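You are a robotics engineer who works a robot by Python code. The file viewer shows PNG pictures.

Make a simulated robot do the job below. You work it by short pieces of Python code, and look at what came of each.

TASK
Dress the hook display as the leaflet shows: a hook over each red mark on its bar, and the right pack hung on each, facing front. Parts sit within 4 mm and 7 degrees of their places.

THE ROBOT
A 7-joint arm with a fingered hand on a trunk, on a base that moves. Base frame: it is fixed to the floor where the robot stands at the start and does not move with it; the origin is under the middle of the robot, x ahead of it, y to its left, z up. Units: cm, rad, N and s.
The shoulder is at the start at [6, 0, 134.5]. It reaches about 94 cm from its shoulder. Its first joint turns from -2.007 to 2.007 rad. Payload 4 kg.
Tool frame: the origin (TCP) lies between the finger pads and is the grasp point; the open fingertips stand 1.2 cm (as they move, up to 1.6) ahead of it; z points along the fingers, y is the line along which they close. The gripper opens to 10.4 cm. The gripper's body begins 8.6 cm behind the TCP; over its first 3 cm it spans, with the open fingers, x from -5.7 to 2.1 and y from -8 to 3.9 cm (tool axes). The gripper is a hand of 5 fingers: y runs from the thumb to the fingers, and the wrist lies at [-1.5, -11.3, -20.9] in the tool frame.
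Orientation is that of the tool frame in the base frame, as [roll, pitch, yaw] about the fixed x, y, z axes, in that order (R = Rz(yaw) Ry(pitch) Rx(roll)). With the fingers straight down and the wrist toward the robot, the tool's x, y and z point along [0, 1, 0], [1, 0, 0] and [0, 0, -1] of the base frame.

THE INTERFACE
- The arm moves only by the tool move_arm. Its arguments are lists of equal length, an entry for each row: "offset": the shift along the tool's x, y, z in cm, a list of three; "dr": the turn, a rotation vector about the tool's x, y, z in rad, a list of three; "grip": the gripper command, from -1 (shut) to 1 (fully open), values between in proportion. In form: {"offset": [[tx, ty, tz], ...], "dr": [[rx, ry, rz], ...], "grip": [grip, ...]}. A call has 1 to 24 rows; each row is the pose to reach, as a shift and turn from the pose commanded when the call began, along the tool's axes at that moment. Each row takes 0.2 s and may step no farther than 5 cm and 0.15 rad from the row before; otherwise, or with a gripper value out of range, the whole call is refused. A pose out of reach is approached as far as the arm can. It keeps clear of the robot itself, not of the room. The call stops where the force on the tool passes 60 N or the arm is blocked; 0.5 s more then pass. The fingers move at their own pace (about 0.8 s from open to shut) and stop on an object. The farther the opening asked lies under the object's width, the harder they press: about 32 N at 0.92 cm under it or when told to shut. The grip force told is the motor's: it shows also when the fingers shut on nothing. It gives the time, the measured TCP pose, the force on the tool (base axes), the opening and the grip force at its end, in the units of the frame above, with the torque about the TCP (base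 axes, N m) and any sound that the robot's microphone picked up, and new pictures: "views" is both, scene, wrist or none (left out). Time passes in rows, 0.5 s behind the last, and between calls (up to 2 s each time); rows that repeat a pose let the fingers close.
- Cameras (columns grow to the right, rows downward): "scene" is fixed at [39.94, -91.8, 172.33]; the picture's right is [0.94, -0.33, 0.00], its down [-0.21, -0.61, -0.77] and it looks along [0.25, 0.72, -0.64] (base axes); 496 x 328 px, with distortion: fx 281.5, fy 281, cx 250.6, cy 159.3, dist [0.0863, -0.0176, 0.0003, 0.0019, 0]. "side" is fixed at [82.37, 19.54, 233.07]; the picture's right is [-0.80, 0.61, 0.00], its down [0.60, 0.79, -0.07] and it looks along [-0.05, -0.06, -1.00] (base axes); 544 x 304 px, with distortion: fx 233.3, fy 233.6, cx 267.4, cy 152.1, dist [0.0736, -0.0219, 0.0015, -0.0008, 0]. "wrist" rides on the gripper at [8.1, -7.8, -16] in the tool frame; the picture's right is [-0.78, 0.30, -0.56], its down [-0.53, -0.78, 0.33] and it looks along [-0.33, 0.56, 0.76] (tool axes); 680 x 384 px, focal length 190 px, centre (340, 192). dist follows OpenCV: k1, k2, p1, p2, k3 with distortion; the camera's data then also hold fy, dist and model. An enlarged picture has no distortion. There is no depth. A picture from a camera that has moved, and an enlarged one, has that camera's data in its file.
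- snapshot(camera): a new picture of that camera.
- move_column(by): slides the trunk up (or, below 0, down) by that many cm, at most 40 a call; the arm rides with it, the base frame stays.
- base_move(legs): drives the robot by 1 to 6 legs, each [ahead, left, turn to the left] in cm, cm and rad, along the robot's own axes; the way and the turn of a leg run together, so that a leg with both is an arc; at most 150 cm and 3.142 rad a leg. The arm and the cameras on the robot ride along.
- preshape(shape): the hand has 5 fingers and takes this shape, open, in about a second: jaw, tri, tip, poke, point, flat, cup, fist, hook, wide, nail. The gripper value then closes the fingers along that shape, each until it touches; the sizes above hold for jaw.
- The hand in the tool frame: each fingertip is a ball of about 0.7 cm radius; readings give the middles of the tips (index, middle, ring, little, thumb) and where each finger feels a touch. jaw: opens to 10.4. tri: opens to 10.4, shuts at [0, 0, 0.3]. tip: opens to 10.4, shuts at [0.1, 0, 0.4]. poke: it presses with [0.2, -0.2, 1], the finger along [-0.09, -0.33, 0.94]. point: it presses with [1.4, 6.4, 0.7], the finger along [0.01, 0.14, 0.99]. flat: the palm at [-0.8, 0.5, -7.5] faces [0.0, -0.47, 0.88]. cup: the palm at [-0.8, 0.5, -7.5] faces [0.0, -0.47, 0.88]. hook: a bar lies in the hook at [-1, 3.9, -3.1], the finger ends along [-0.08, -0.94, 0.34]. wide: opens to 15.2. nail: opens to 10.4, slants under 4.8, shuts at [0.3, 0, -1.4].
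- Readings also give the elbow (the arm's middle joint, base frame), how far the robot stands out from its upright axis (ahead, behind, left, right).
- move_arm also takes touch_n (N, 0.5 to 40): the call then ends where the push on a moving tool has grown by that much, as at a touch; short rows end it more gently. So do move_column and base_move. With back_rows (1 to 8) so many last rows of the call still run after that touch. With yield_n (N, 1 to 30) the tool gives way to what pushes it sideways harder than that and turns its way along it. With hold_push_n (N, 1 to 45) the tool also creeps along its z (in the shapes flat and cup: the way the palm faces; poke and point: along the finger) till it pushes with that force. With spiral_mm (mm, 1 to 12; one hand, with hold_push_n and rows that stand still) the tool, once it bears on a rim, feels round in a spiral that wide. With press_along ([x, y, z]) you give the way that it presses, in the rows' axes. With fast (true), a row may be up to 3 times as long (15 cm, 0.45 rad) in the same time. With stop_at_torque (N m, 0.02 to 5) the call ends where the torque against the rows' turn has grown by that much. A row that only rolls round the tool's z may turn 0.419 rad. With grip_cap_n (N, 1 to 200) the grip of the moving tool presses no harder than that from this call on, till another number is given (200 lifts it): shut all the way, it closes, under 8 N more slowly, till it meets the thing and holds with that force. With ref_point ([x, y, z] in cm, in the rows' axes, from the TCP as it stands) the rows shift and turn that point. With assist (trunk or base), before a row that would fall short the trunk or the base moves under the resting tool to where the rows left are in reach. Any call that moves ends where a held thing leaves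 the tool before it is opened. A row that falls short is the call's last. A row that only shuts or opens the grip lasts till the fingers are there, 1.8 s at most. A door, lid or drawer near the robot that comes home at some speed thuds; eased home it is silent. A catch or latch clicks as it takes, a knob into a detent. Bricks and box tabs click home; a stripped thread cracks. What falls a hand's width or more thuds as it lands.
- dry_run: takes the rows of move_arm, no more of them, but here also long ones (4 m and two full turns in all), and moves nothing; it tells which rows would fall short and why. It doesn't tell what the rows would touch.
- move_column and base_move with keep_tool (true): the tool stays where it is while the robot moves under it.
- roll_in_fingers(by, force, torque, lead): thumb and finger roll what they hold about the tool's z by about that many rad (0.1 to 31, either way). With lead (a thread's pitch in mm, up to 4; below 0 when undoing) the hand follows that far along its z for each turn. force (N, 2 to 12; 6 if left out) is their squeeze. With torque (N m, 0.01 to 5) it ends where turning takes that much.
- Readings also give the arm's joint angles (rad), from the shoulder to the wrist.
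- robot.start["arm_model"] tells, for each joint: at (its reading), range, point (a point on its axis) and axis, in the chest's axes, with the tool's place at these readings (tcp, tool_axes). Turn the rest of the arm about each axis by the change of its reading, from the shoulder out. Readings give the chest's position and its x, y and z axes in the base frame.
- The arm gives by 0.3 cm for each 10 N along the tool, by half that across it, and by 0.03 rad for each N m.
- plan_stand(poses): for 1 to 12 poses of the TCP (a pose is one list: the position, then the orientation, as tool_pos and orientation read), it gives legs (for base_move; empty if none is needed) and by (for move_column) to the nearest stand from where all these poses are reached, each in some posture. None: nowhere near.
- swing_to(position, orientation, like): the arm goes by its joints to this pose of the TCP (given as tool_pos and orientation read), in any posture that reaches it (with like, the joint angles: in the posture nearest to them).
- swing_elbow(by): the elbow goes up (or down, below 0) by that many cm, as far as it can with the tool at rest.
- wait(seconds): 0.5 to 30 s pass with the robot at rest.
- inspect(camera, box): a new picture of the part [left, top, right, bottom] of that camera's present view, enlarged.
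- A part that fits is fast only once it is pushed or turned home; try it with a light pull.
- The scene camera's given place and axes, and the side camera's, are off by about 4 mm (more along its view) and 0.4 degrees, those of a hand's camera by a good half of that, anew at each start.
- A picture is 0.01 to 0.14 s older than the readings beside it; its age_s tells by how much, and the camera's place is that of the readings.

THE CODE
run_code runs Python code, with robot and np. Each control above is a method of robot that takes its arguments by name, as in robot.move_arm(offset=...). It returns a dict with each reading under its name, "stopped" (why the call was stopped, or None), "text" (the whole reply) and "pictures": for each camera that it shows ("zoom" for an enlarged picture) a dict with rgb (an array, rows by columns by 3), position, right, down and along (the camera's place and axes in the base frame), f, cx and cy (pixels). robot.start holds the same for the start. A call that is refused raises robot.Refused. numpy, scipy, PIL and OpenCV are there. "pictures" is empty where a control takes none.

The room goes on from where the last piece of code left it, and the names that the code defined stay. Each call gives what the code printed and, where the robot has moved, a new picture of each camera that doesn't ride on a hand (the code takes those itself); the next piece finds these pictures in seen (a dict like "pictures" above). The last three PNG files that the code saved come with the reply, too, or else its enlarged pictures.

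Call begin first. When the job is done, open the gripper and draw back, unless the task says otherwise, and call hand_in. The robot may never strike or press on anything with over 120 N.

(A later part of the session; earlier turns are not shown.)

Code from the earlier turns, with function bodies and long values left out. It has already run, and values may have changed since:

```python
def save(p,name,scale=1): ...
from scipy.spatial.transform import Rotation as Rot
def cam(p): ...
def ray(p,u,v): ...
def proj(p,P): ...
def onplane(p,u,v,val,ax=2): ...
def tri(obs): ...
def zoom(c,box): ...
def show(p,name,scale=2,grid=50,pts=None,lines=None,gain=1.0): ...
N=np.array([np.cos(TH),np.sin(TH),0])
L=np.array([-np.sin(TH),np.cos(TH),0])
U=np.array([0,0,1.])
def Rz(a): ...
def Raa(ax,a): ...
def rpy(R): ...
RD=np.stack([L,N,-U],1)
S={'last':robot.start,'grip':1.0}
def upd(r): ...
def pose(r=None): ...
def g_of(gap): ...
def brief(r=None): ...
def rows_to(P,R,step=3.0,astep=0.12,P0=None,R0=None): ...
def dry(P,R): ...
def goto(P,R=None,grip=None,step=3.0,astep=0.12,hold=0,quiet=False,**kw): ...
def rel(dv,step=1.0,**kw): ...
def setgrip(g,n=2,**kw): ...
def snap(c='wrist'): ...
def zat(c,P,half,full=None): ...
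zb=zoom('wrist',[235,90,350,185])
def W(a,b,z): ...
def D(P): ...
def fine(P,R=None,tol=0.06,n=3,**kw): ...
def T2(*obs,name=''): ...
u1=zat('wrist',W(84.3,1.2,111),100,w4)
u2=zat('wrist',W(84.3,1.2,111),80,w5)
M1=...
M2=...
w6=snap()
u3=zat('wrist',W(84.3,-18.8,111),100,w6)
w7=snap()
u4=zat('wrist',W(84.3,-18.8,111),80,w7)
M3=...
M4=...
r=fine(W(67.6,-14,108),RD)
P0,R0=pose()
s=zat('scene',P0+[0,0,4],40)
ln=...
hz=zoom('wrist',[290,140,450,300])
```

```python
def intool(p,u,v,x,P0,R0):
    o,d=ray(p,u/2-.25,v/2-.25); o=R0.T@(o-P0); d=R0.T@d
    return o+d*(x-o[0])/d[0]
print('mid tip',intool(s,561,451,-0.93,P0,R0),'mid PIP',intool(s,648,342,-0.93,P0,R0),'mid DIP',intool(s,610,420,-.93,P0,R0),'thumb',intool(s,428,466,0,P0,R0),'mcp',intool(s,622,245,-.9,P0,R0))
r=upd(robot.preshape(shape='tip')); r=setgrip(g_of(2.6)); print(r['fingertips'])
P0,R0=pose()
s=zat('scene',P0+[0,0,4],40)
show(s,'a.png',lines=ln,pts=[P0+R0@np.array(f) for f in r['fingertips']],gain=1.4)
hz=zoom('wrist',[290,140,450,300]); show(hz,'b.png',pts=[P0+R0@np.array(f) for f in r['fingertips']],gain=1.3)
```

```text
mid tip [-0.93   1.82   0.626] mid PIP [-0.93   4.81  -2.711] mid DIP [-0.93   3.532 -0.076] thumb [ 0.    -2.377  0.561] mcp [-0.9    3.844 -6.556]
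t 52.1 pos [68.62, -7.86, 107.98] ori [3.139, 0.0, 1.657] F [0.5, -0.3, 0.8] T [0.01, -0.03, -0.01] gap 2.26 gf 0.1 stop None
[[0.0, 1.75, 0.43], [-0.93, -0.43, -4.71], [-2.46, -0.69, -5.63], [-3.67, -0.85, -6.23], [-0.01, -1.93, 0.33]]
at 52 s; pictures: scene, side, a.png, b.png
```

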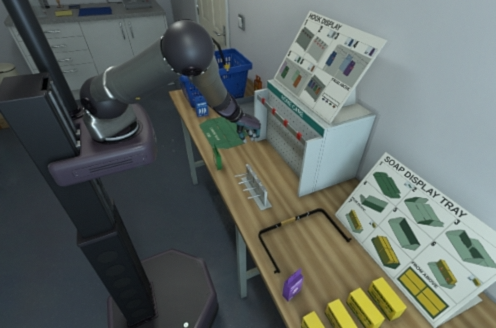

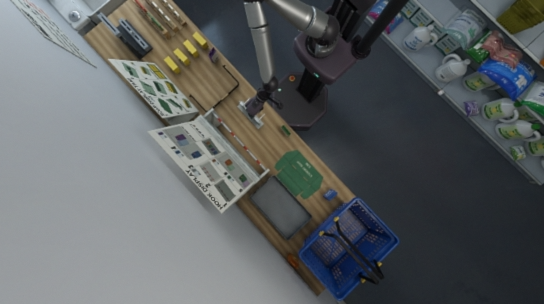

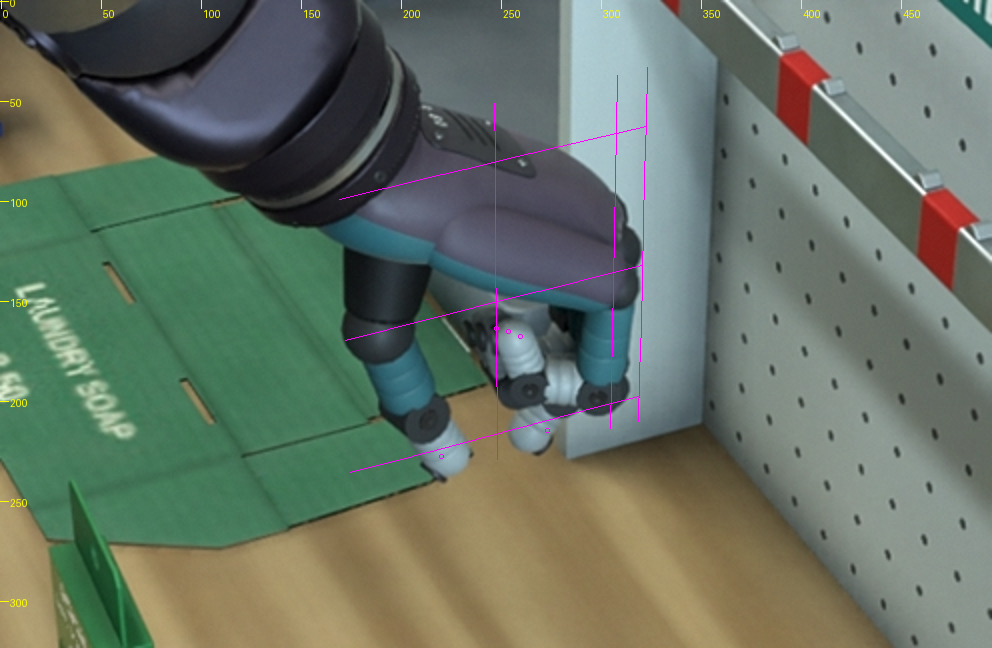

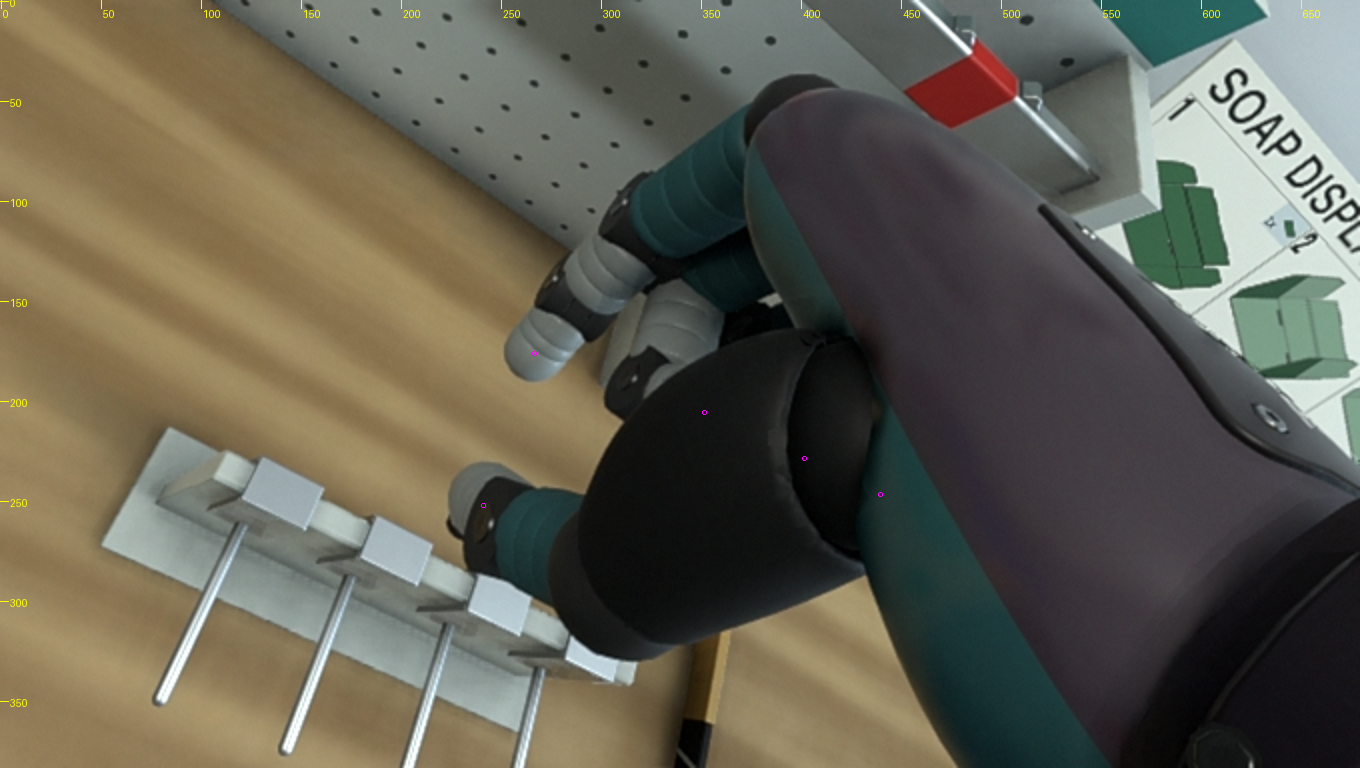

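```python
def hookmodel(c):  # c: top centre in display coords
    a,b,z=c; pts=[W(a-.75,b+1.18,z),W(a-.75,b-1.18,z),W(a+.75,b-1.18,z),W(a+.75,b+1.18,z)]
    ls=[(pts[i],pts[(i+1)%4]) for i in range(4)]
    ls+=[(pts[0],pts[0]-3.9*U),(pts[1],pts[1]-3.9*U),(W(a-.75,b,z-3.28),W(a-6.5,b,z-2.7))]
    return ls
HK=[(67.62,-13.93,94.03),(67.64,-18.42,94.0),(67.66,-22.89,94.0),(67.68,-27.36,93.98)]
r=setgrip(g_of(3.2))
r=fine(W(67.65,-13.93,96.5),RD); print(r['fingertips'],r['joint angles'])
P0,R0=pose(); w=snap()
hz=zat('wrist',W(66.5,-14,94),65,w); show(hz,'a.png',lines=sum([hookmodel(h) for h in HK],[]),pts=[P0+R0@np.array(f) for f in r['fingertips']])
s=zat('scene',P0,35); show(s,'b.png',gain=1.3)
```

```text
t 52.8 pos [68.62, -7.86, 107.98] ori [3.139, 0.0, 1.657] F [0.2, -0.4, -0.6] T [0.03, -0.01, 0.0] gap 3.19 gf 0.0 stop None
at D [ 67.696 -13.911  96.53 ] err [0.046 0.019 0.03 ] rot err [-0.001 -0.002  0.001] F [-0.8, -0.3, -0.1] gap 3.19 stop None
[[-0.03, 2.28, 0.37], [-0.93, -0.43, -4.71], [-2.46, -0.69, -5.63], [-3.67, -0.85, -6.23], [0.01, -2.39, 0.26]] [0.827, 1.393, 0.822, 2.063, 0.461, -0.829, -1.265]
at 56 s; pictures: scene, side, a.png, b.png
```

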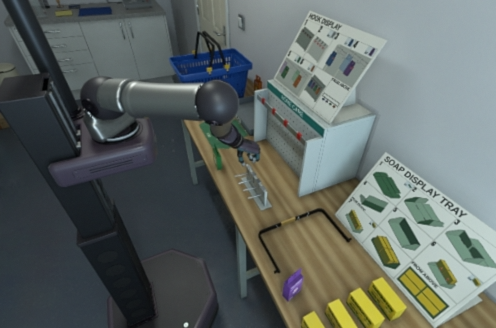

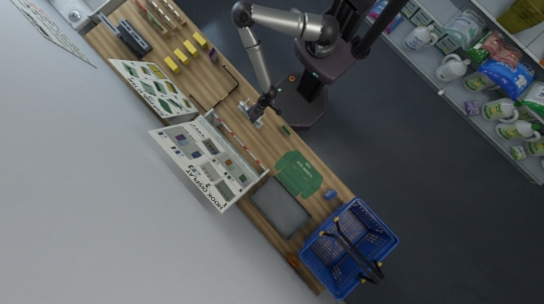

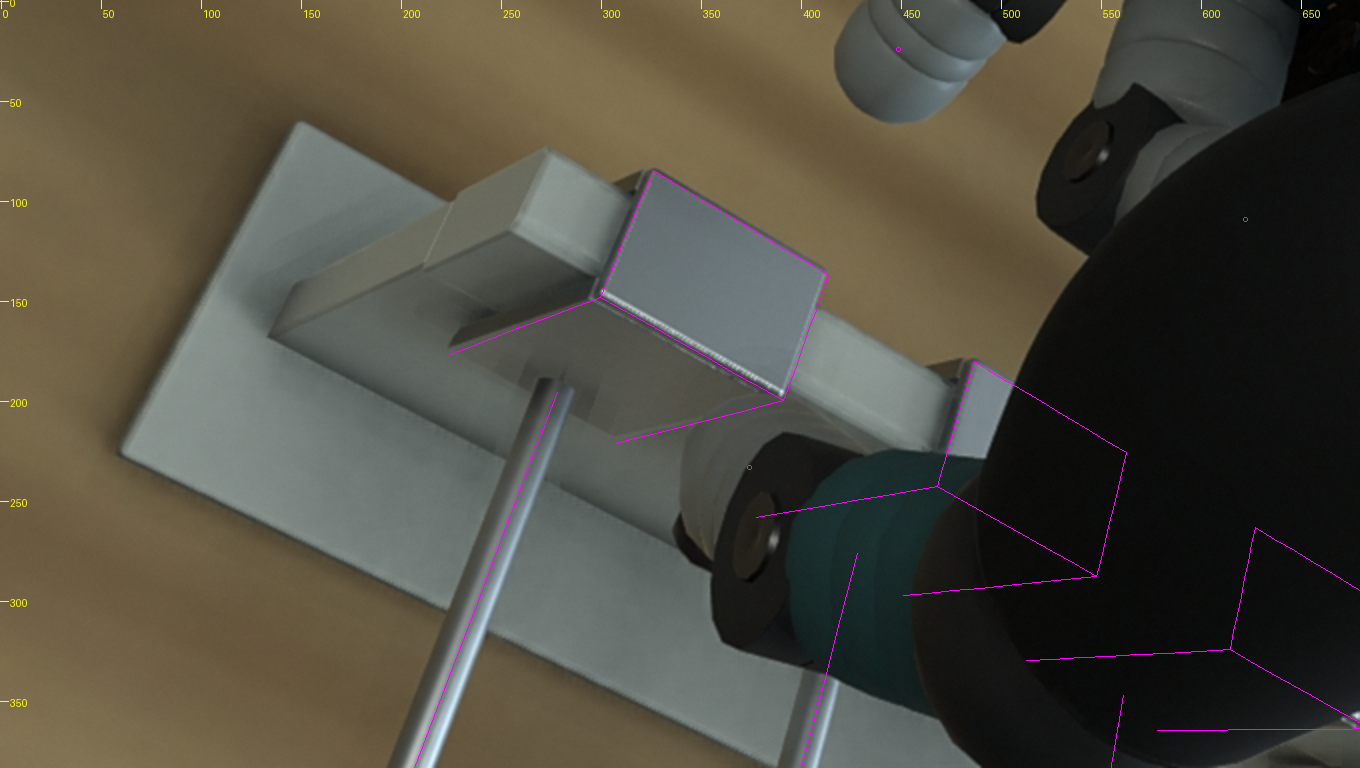

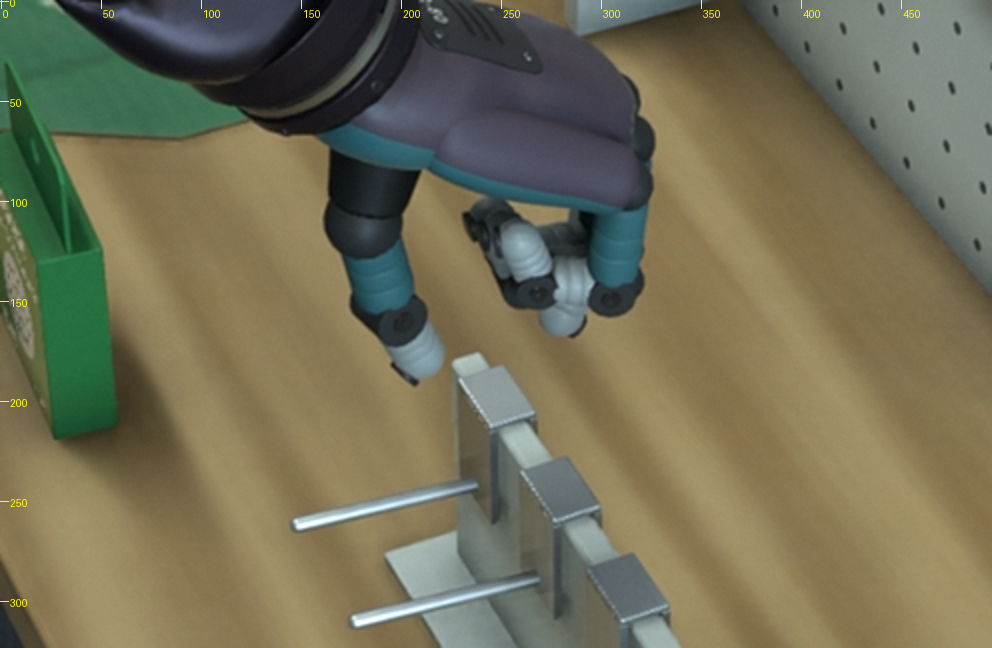

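```python
r=fine(W(67.68,-13.93,93.55),RD,touch_n=4,step=1)
r=setgrip(g_of(2.0)); print(r['fingertips'])
r=setgrip(-1,n=4,grip_cap_n=16); print(r['text'])
P0,R0=pose(); w=snap()
hz=zat('wrist',W(66.5,-14,93),65,w); show(hz,'a.png',lines=hookmodel(HK[0]),pts=[P0+R0@np.array(f) for f in r['fingertips']])
s=zat('scene',P0,35); show(s,'b.png',gain=1.3)
```

```text
at D [ 67.815 -13.932  93.43 ] err [ 0.135 -0.002 -0.12 ] rot err [ 0.003 -0.002 -0.002] F [-1.5, 0.3, -0.4] gap 3.19 stop None
t 61.9 pos [68.8, -7.84, 93.44] ori [-3.139, 0.001, 1.659] F [1.5, 0.0, -0.1] T [-0.02, -0.03, 0.01] gap 1.97 gf 2.4 stop None
[[0.11, 1.47, 0.32], [-0.87, -0.37, -5.44], [-2.45, -0.69, -6.2], [-3.65, -0.72, -6.8], [0.07, -1.47, 0.23]]
t 63.1 pos [68.73, -7.84, 93.41] ori [-3.141, 0.003, 1.657] F [2.8, -0.8, 0.3] T [-0.03, -0.04, -0.06] gap 1.72 gf 15.6 stop None
time_s: 63.1
tool_pos: [68.73, -7.84, 93.41]
orientation: [-3.141, 0.003, 1.657]
ft_force: [2.8, -0.8, 0.3]
mean force: [2.3, -0.35, 0.03]
ft_torque: [-0.03, -0.04, -0.06]
finger_gap: 1.72
grip_force: 15.6
shape: tip
fingertips: [[0.38, 1.29, 0.28], [-0.79, -0.18, -5.74], [-2.49, -0.33, -6.55], [-3.63, -0.53, -7.05], [0.22, -1.24, 0.19]]
touch: [[0.25, 0.9, 0.33], -, -, -, [0.22, -0.67, 0.18]]
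joint angles: [0.822, 1.484, 0.787, 2.007, 0.386, -0.841, -1.257]
elbow: [51.73, -35.64, 137.81]
joints allow a turn about the tool's z of: [2.094, -3.84]
trunk travel left (down, up): [-93.2, 5.8]
robot x, y, heading: [19.89, -13.19, 0.092]
stands out: [53.3, 27.6, 27.6, 33.9]
chest position: [20.14, -12.86, 134.92]
chest axes: [[0.9958, 0.0916, -0.0018], [-0.0916, 0.9958, 0.0002], [0.0018, -0.0001, 1.0]]
at 63 s; pictures: scene, side, a.png, b.png
```

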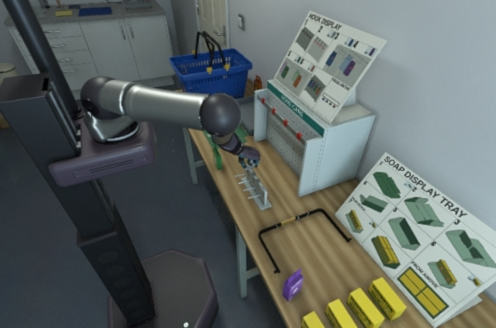

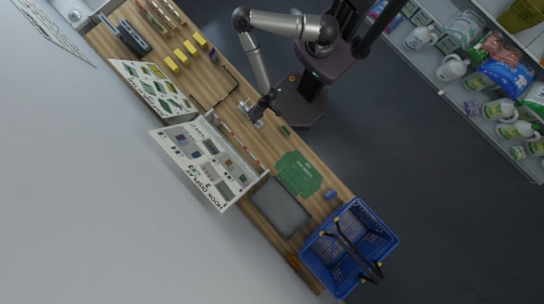

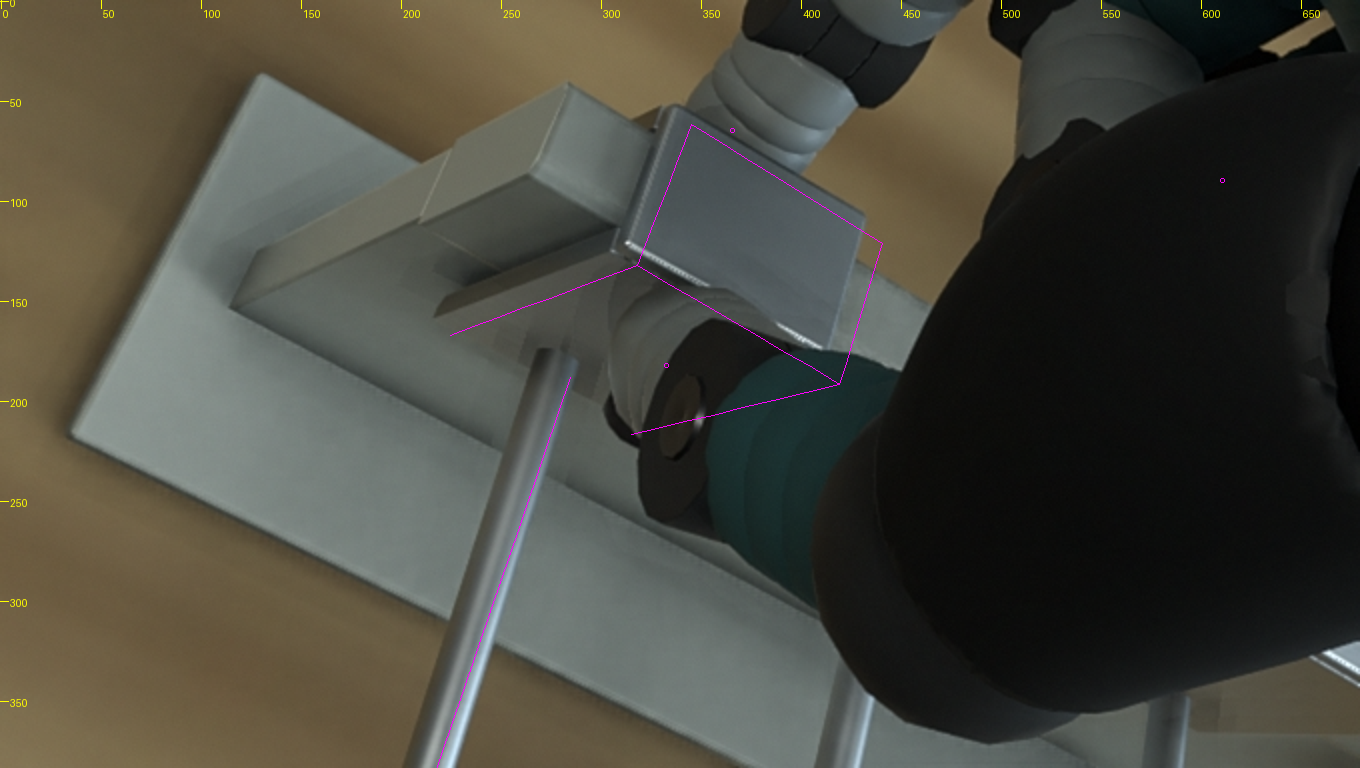

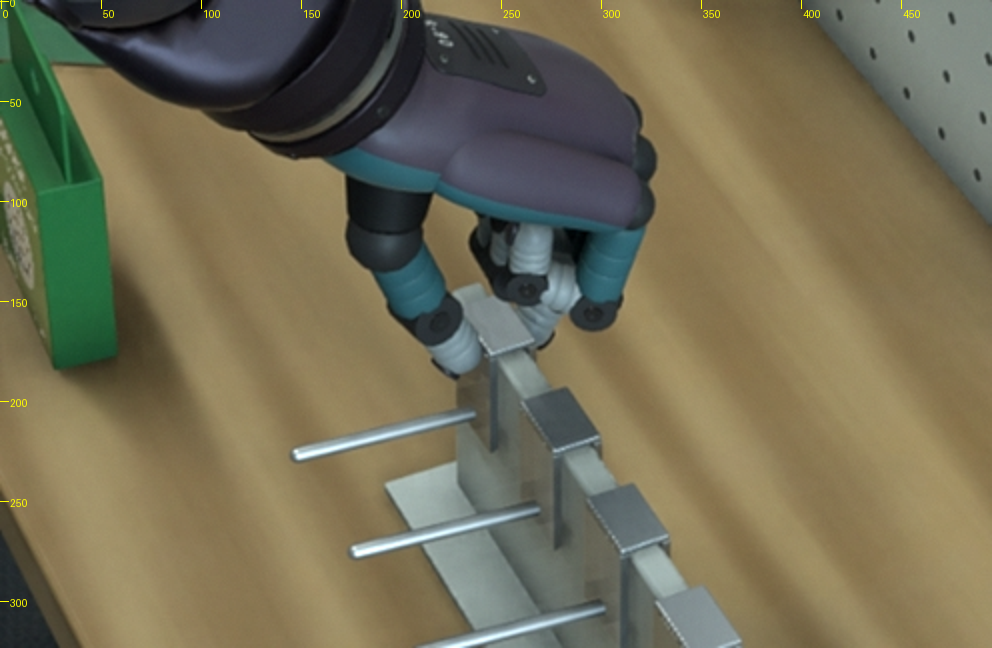

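```python
r=rel(0.04*N+0.5*U,step=0.25,touch_n=6,hold=2)
r=rel(2*U,step=0.4,touch_n=6)
r=rel(3*U,step=0.6,touch_n=6); print(r['fingertips'],r.get('touch'))
P0,R0=pose(); w=snap()
hz=zat('wrist',P0-1.5*N-1.5*U,70,w); show(hz,'a.png',lines=hookmodel(D(P0)+[0,0,.6]))
s=zat('scene',P0-2*U,35); show(s,'b.png',gain=1.3)
```

```text
t 64.3 pos [68.61, -7.82, 93.78] ori [-3.141, 0.003, 1.657] F [2.6, 0.1, -0.5] T [0.01, -0.05, -0.06] gap 1.72 gf 15.9 stop None
t 66.2 pos [68.67, -7.81, 95.87] ori [-3.139, 0.002, 1.664] F [1.5, 1.4, 0.1] T [-0.01, -0.01, 0.01] gap 1.68 gf 15.6 stop None
t 67.9 pos [68.82, -7.8, 98.85] ori [-3.139, 0.002, 1.664] F [-0.1, -0.5, -0.7] T [-0.01, 0.0, 0.03] gap 1.67 gf 16.0 stop None
[[0.39, 1.2, 0.31], [-0.79, -0.18, -5.74], [-2.49, -0.33, -6.55], [-3.63, -0.53, -7.05], [0.26, -1.28, 0.24]] [[0.33, 0.77, 0.27], None, None, None, [0.3, -0.83, 0.15]]
at 68 s; pictures: scene, side, a.png, b.png
```

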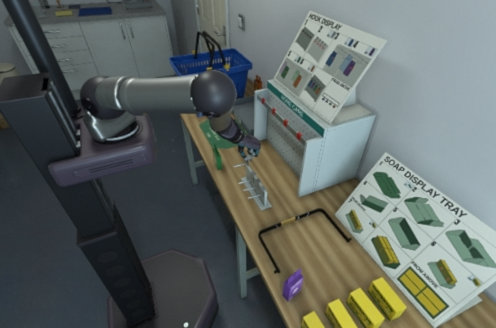

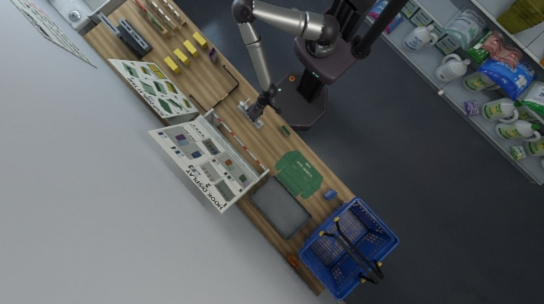

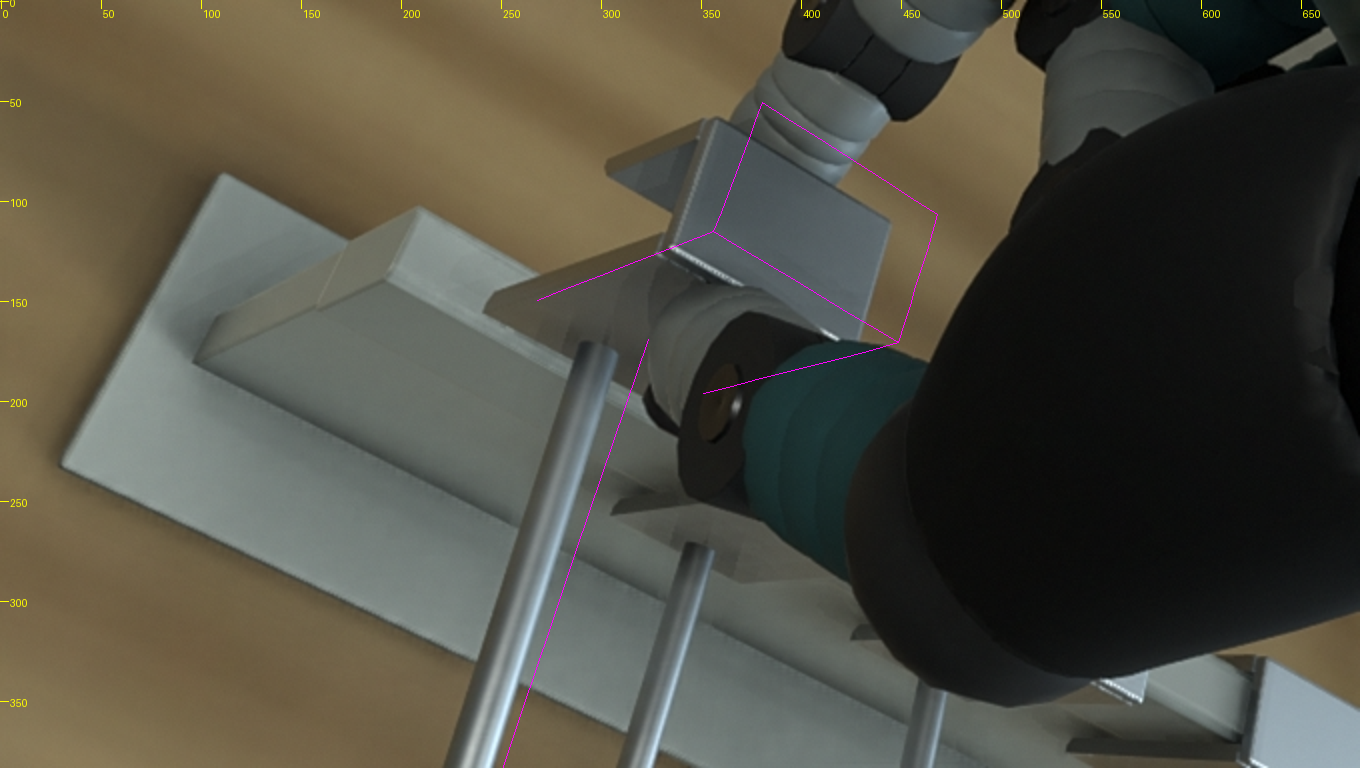

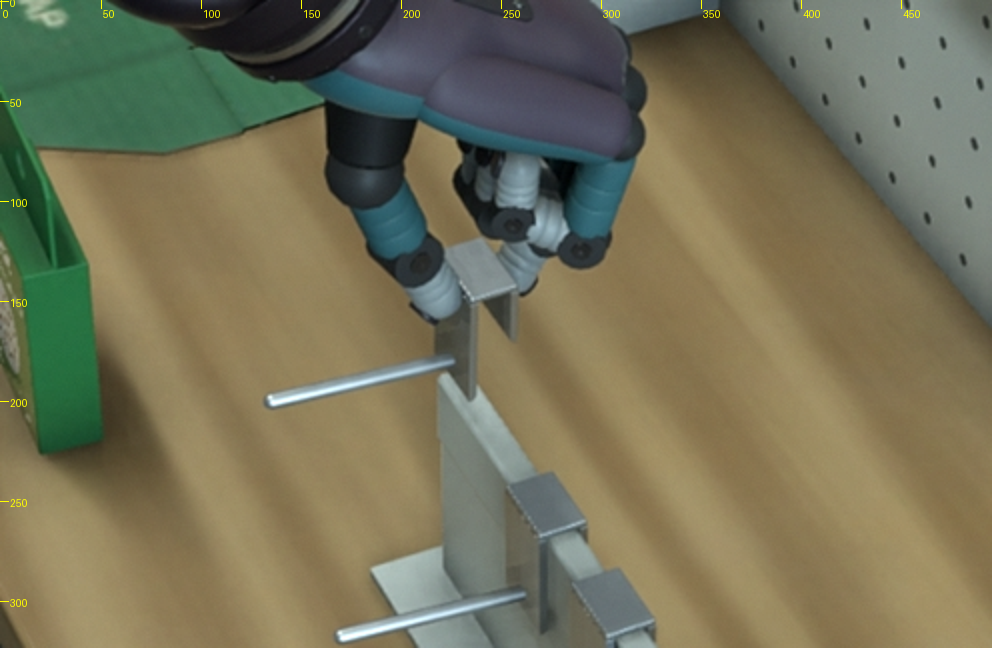

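```python
from scipy.optimize import least_squares
RDISP=np.stack([N,L,U],1)
def fitpose(obs,c0,R0_=None,wrot=0.0,prior=None):
    # obs: (picture, model point, u2, v2); returns world centre and rotation
    R0_=RDISP if R0_ is None else R0_
    def f(x):
        R=R0_@Rot.from_rotvec(x[3:]).as_matrix(); e=[]
        for p,m,u,v in obs:
            e+=list(proj(p,x[:3]+R@np.array(m,float))-[u/2-.25,v/2-.25])
        e+=list(wrot*x[3:])
        if prior is not None: e+=list(prior*(x[:3]-c0))
        return e
    s_=least_squares(f,np.r_[c0,0,0,0]); 
    return s_.x[:3],R0_@Rot.from_rotvec(s_.x[3:]).as_matrix(),np.array(f(s_.x))
hz2=zat('wrist',P0-3*N-2*U,100,w); show(hz2,'a.png')
r=goto(W(70,-10,119),RD,quiet=True)
r=fine(W(82.5,6.3,117.5),RD); print(r['joint angles'],r['elbow'])
P1,R1=pose(); w=snap()
hz3=zat('wrist',P1-1.5*N-3*U,90,w); 
MK=[6.38,-3.6,-13.63,-23.62]; BA=84.1; BZ=112.15
def markmodel(b):
    pts=[W(BA-.48,b+1.15,BZ),W(BA-.48,b-1.15,BZ),W(BA+.48,b-1.15,BZ),W(BA+.48,b+1.15,BZ)]
    return [(pts[i],pts[(i+1)%4]) for i in range(4)]+[(pts[0],pts[0]-2.3*U),(pts[1],pts[1]-2.3*U)]
show(hz3,'b.png',lines=markmodel(MK[0]))
s=zat('scene',P1-2*U,30); show(s,'c.png',gain=1.3)
```

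```text
at D [ 82.472   6.477 117.55 ] err [-0.028  0.177  0.05 ] rot err [-0.001 -0.004 -0.   ] F [0.1, 0.3, -0.2] gap 1.61 stop None
[0.253, 1.031, 1.044, 1.546, 1.468, -0.895, -1.742] [55.57, -17.12, 153.34]
at 74 s; pictures: scene, side, a.png, b.png, c.png
```

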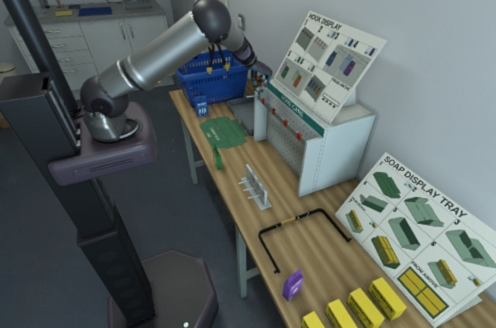

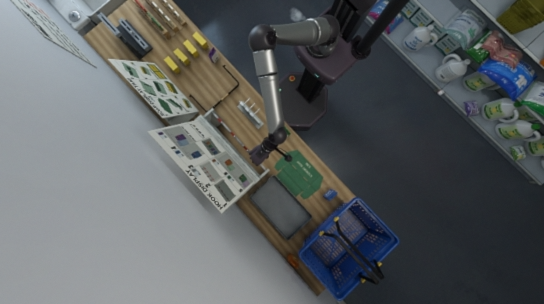

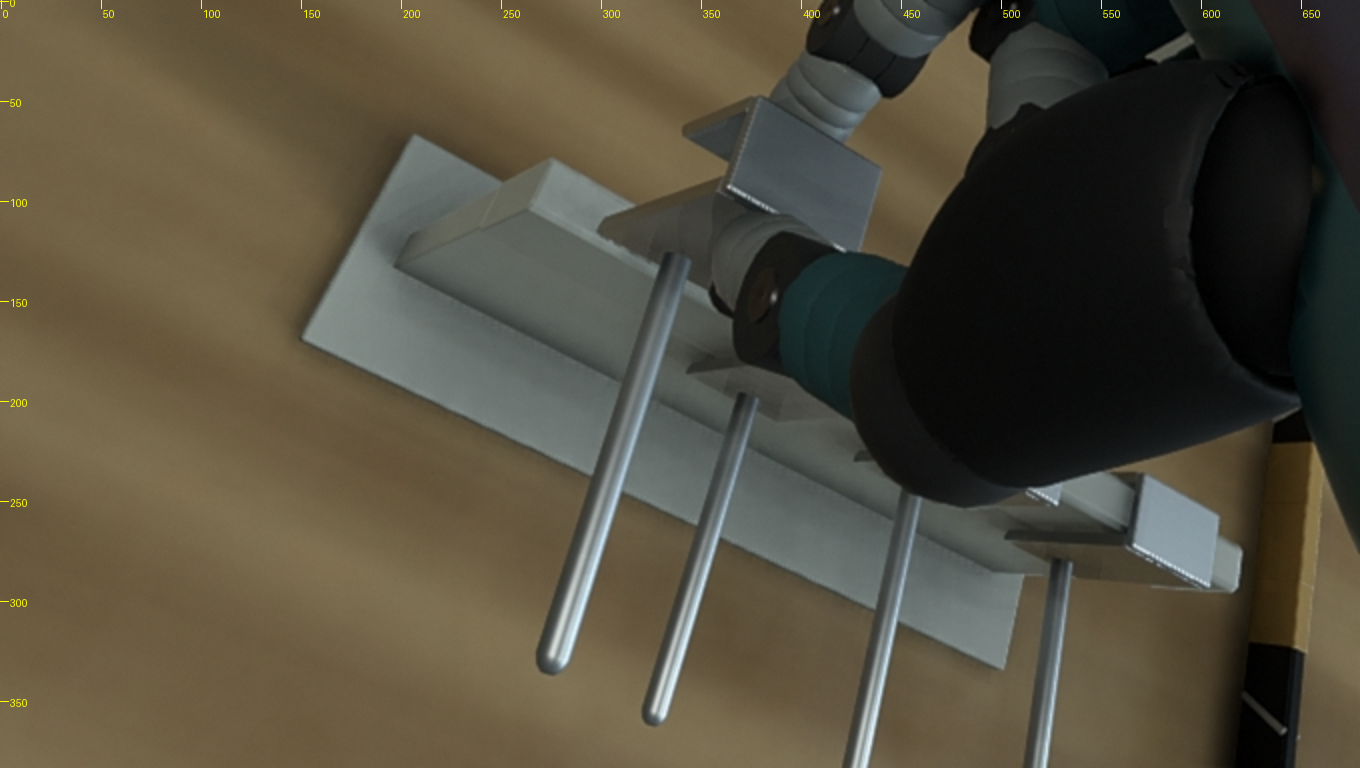

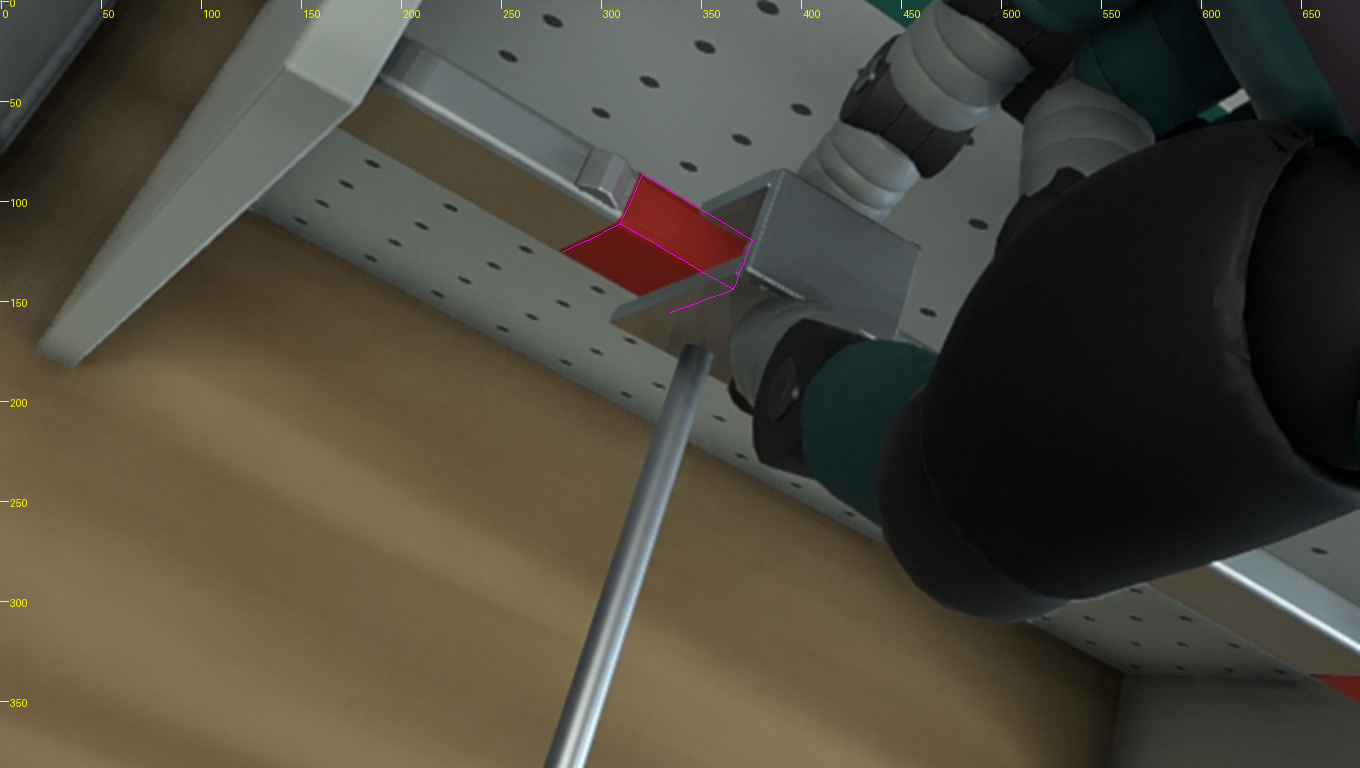

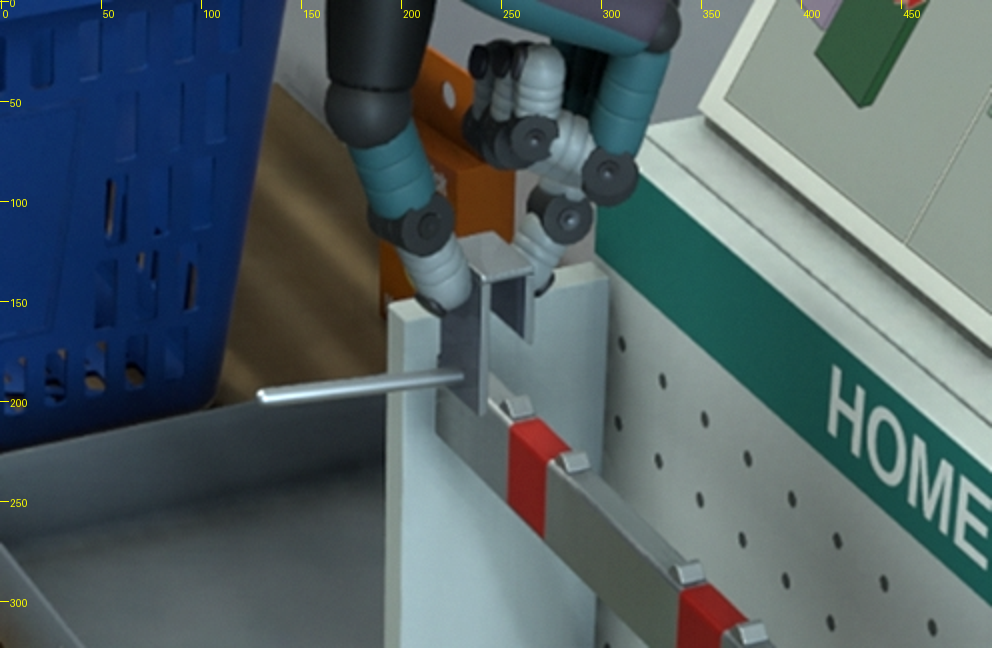

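```python
FL,FR,BR,BL=(-.75,1.18,0),(-.75,-1.18,0),(.75,-1.18,0),(.75,1.18,0)
FB=(-.75,1.18,-3.9); ROOT=(-.75,0,-3.28); TIP=(-6.52,0,-2.69)
c,R,e=fitpose([(hz2,BL,760,96),(hz2,BR,881,168),(hz2,FL,724,188),(hz2,FB,598,232),(hz2,ROOT,677,262),(hz2,TIP,553,657)],P0)
print(D(c),'tool',R0.T@(c-P0),Rot.from_matrix((R0.T@R).T@(RD.T@RDISP)).as_rotvec(),e)
c,R,e=fitpose([(hz3,BL,783,168),(hz3,BR,921,249),(hz3,FL,743,272),(hz3,FB,610,321),(hz3,ROOT,697,353)],P1)
print(D(c),'tool',R1.T@(c-P1),Rot.from_matrix(RDISP.T@R).as_rotvec(),e)
hz4=zat('wrist',P1-3*N-2*U,100); show(hz4,'a.png')
```

```text
[ 67.54  -13.584  99.258] tool [ 0.351 -0.304 -0.408] [-0.034 -0.008 -0.029] [-1.003 -0.548  0.279  0.998  0.658 -0.069 -0.022  0.766  0.061 -1.138  0.011  0.003  0.     0.     0.   ]
[ 82.13    6.574 118.065] tool [ 0.095 -0.342 -0.516] [-0.005 -0.004  0.029] [-0.909 -0.204  0.325  0.769  0.562 -0.225 -0.157  0.607  0.166 -0.935 -0.    -0.     0.   ]
at 74 s; pictures: a.png
```

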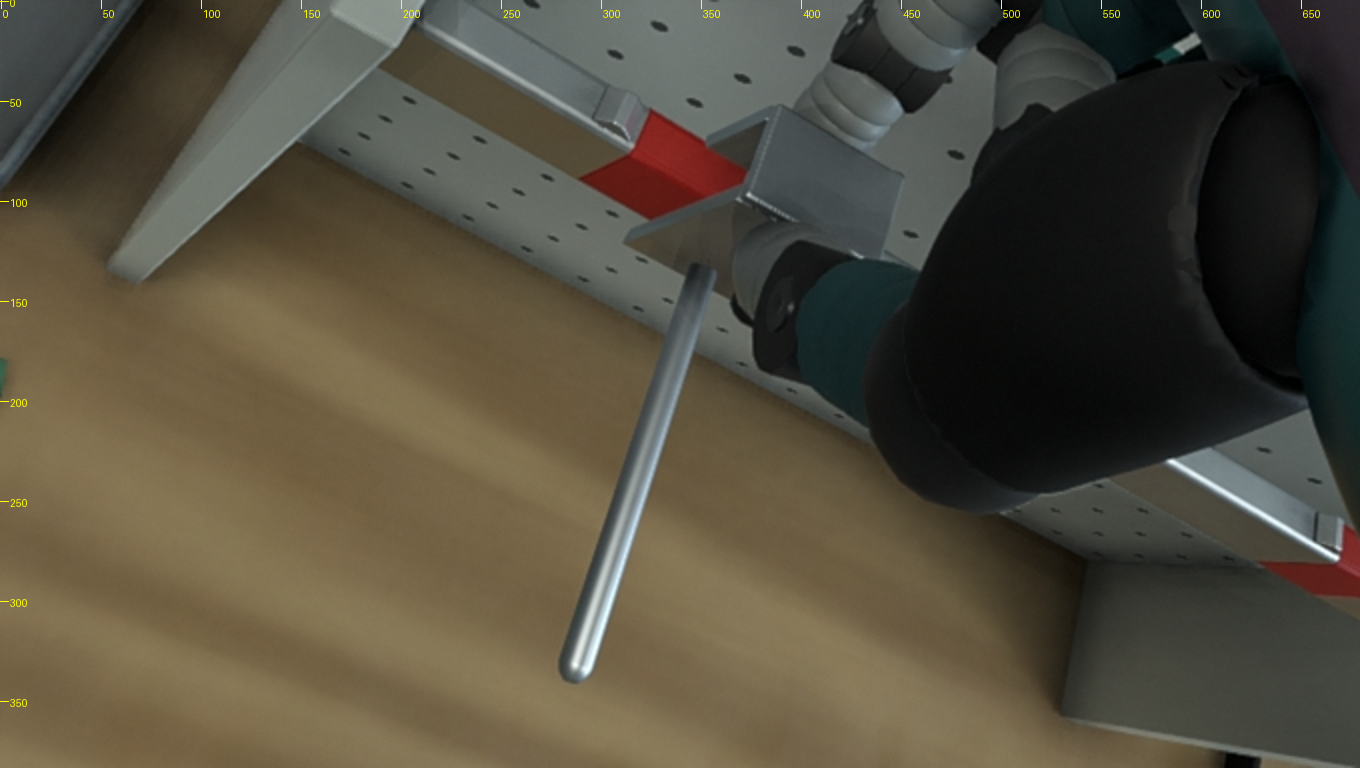

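```python
c,R,e=fitpose([(hz4,BL,780,104),(hz4,BR,904,177),(hz4,FL,743,195),(hz4,FB,623,242),(hz4,ROOT,702,271),(hz4,TIP,576,665)],P1)
print(D(c),'tool',R1.T@(c-P1),Rot.from_matrix(RDISP.T@R).as_rotvec(),e)
off=D(c)-D(P1); print(off)
r=fine(W(83.5-off[0],MK[0]-off[1],BZ+2.9-off[2]),RD,touch_n=3,step=0.7)
for i in range(8):
    r=rel(0.12*N,hold=3,quiet=True); print(D(pose()[0]),r.get('mean force'),r['fingertips'][0],r['fingertips'][4])
    if np.array(r['mean force'])@N<-1.2: break
P1,R1=pose(); w=snap()
hz3=zat('wrist',P1-1*N-2*U,60,w); show(hz3,'b.png',lines=markmodel(MK[0]))
s=zat('scene',P1-2*U,30); show(s,'c.png',gain=1.3)
```

```text
[ 82.199   6.533 117.952] tool [ 0.054 -0.273 -0.402] [-0.005  0.006  0.022] [-0.94  -0.563 -0.145  0.546  0.943  0.186  0.255  0.607  0.072 -0.867 -0.185  0.075 -0.     0.     0.   ]
[-0.273  0.056  0.402]
at D [ 83.752   6.422 114.56 ] err [-0.021  0.098 -0.088] rot err [-0.001  0.001 -0.   ] F [0.5, 0.5, -0.7] gap 1.61 stop None
[ 83.77   6.28 114.65] [0.09, -0.11, -0.13] [0.12, 1.16, 0.33] [-0.01, -1.25, 0.18]
[ 84.     6.28 114.57] [0.18, 0.15, 0.07] [0.12, 1.16, 0.33] [-0.01, -1.25, 0.18]
[ 84.075   6.333 114.66 ] [0.0, 0.04, -0.16] [0.12, 1.16, 0.33] [-0.01, -1.25, 0.18]
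[ 84.228   6.36  114.62 ] [0.08, 0.15, 0.43] [0.12, 1.16, 0.33] [-0.01, -1.25, 0.18]
[ 84.422   6.282 114.5  ] [0.12, 0.13, -0.64] [0.12, 1.16, 0.33] [-0.01, -1.25, 0.18]
[ 84.301   6.273 114.58 ] [0.29, -0.1, -0.39] [0.12, 1.16, 0.33] [-0.01, -1.25, 0.18]
[ 84.487   6.336 114.62 ] [-0.83, -0.26, -0.3] [0.04, 1.03, 0.37] [0.16, -1.25, 0.21]
[ 84.492   6.386 114.7  ] [-1.77, -0.47, -0.26] [0.04, 1.03, 0.37] [0.16, -1.25, 0.21]
at 85 s; pictures: scene, side, b.png, c.png
```

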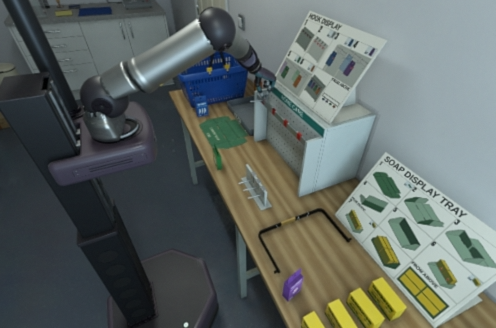

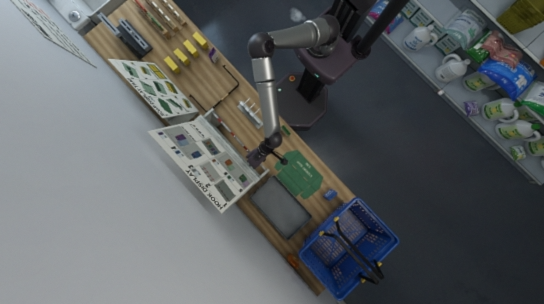

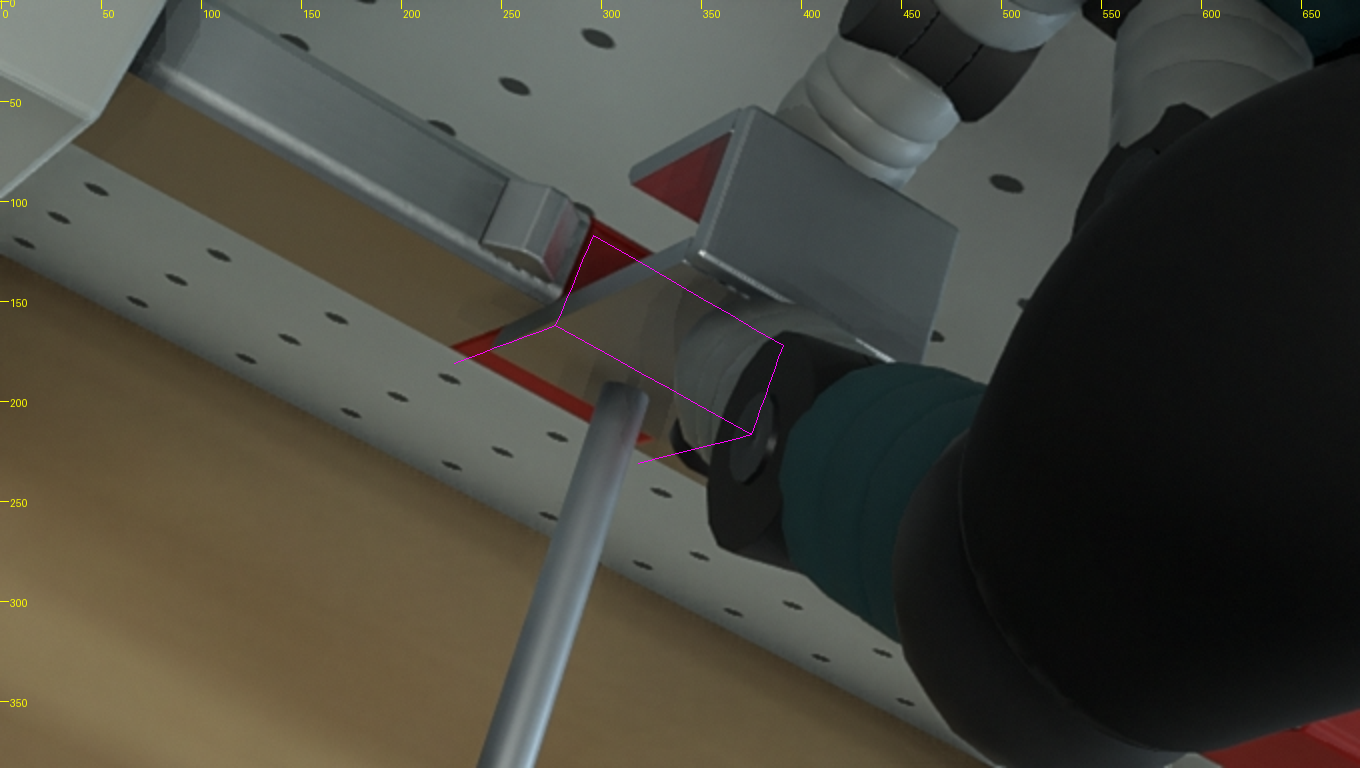

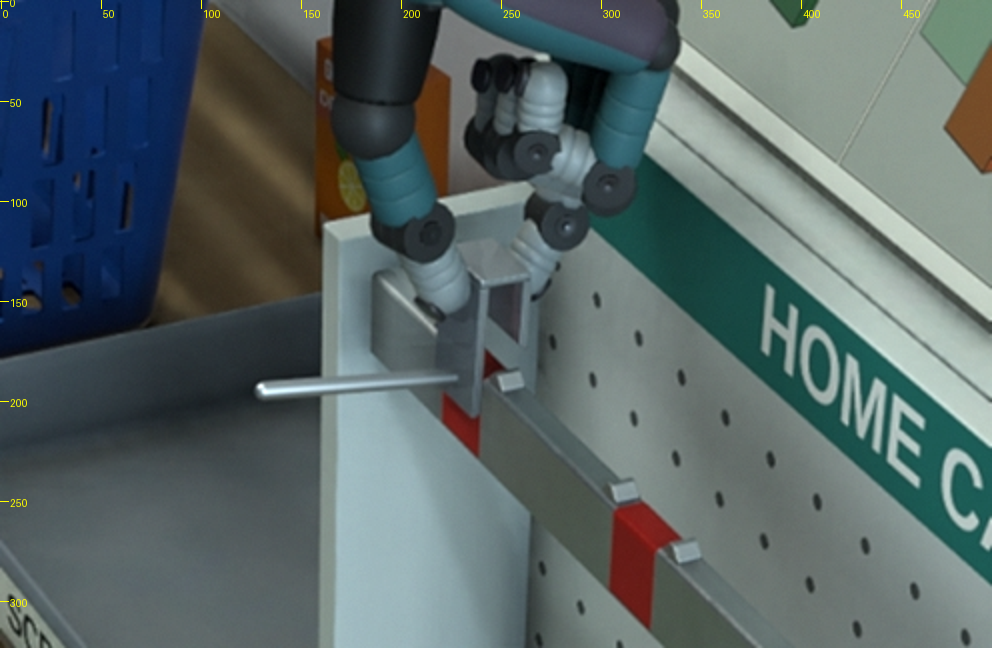

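```python
r=rel(-0.1*N,hold=3); print(r.get('mean force'))
for i in range(8):
    r=rel(-0.4*U,step=0.2,hold=3,touch_n=4,quiet=True); F=np.array(r.get('mean force') or r['ft_force']); print(D(pose()[0]),D(F),r['fingertips'][0],r['fingertips'][4])
    if r['stopped'] or F[2]>2.5: break
P1,R1=pose(); w=snap()
hz3=zat('wrist',P1-1*N-2*U,60,w); show(hz3,'b.png',lines=markmodel(MK[0]))
s=zat('scene',P1-2*U,30); show(s,'c.png',gain=1.3)
```

```text
t 86.2 pos [83.47, 13.94, 114.69] ori [3.141, -0.001, 1.661] F [-1.3, -0.1, -0.5] T [-0.02, 0.06, -0.01] gap 1.6 gf 16.0 stop None
[-1.93, -0.37, -1.09]
[ 84.313   6.181 114.33 ] [-1.382 -0.066  0.27 ] [0.04, 1.03, 0.37] [0.16, -1.25, 0.21]
[ 84.475   6.307 113.82 ] [-2.375 -0.057  0.46 ] [0.07, 1.21, 0.33] [0.16, -1.25, 0.21]
[ 84.528   6.343 113.53 ] [-2.448  0.13   0.74 ] [0.15, 1.04, 0.32] [0.16, -1.25, 0.21]
[ 84.419   6.473 113.12 ] [-2.706 -0.279  1.01 ] [0.15, 1.04, 0.32] [0.16, -1.25, 0.21]
[ 84.555   6.421 112.67 ] [-3.21  -0.414  0.82 ] [0.15, 1.04, 0.32] [0.11, -1.38, 0.24]
[ 84.543   6.281 112.31 ] [-2.839  0.245  0.54 ] [0.15, 1.04, 0.32] [0.11, -1.38, 0.24]
[ 84.464   6.409 111.9  ] [-3.253 -0.109  0.71 ] [0.15, 1.04, 0.32] [0.11, -1.38, 0.24]
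t 96.1 pos [83.56, 13.94, 111.88] ori [3.141, -0.001, 1.661] F [-3.5, -0.5, 1.4] T [0.04, 0.0, 0.0] gap 1.58 gf 15.5 stop stopped in row 4: the force on the tool changed by as much as was asked; the commanded pose now lies on the row's line, as far along as the tool got
[ 84.473   6.398 111.88 ] [-3.066  0.627  5.73 ] [0.1, 0.99, 0.35] [0.11, -1.38, 0.24]
at 96 s; pictures: scene, side, b.png, c.png
```

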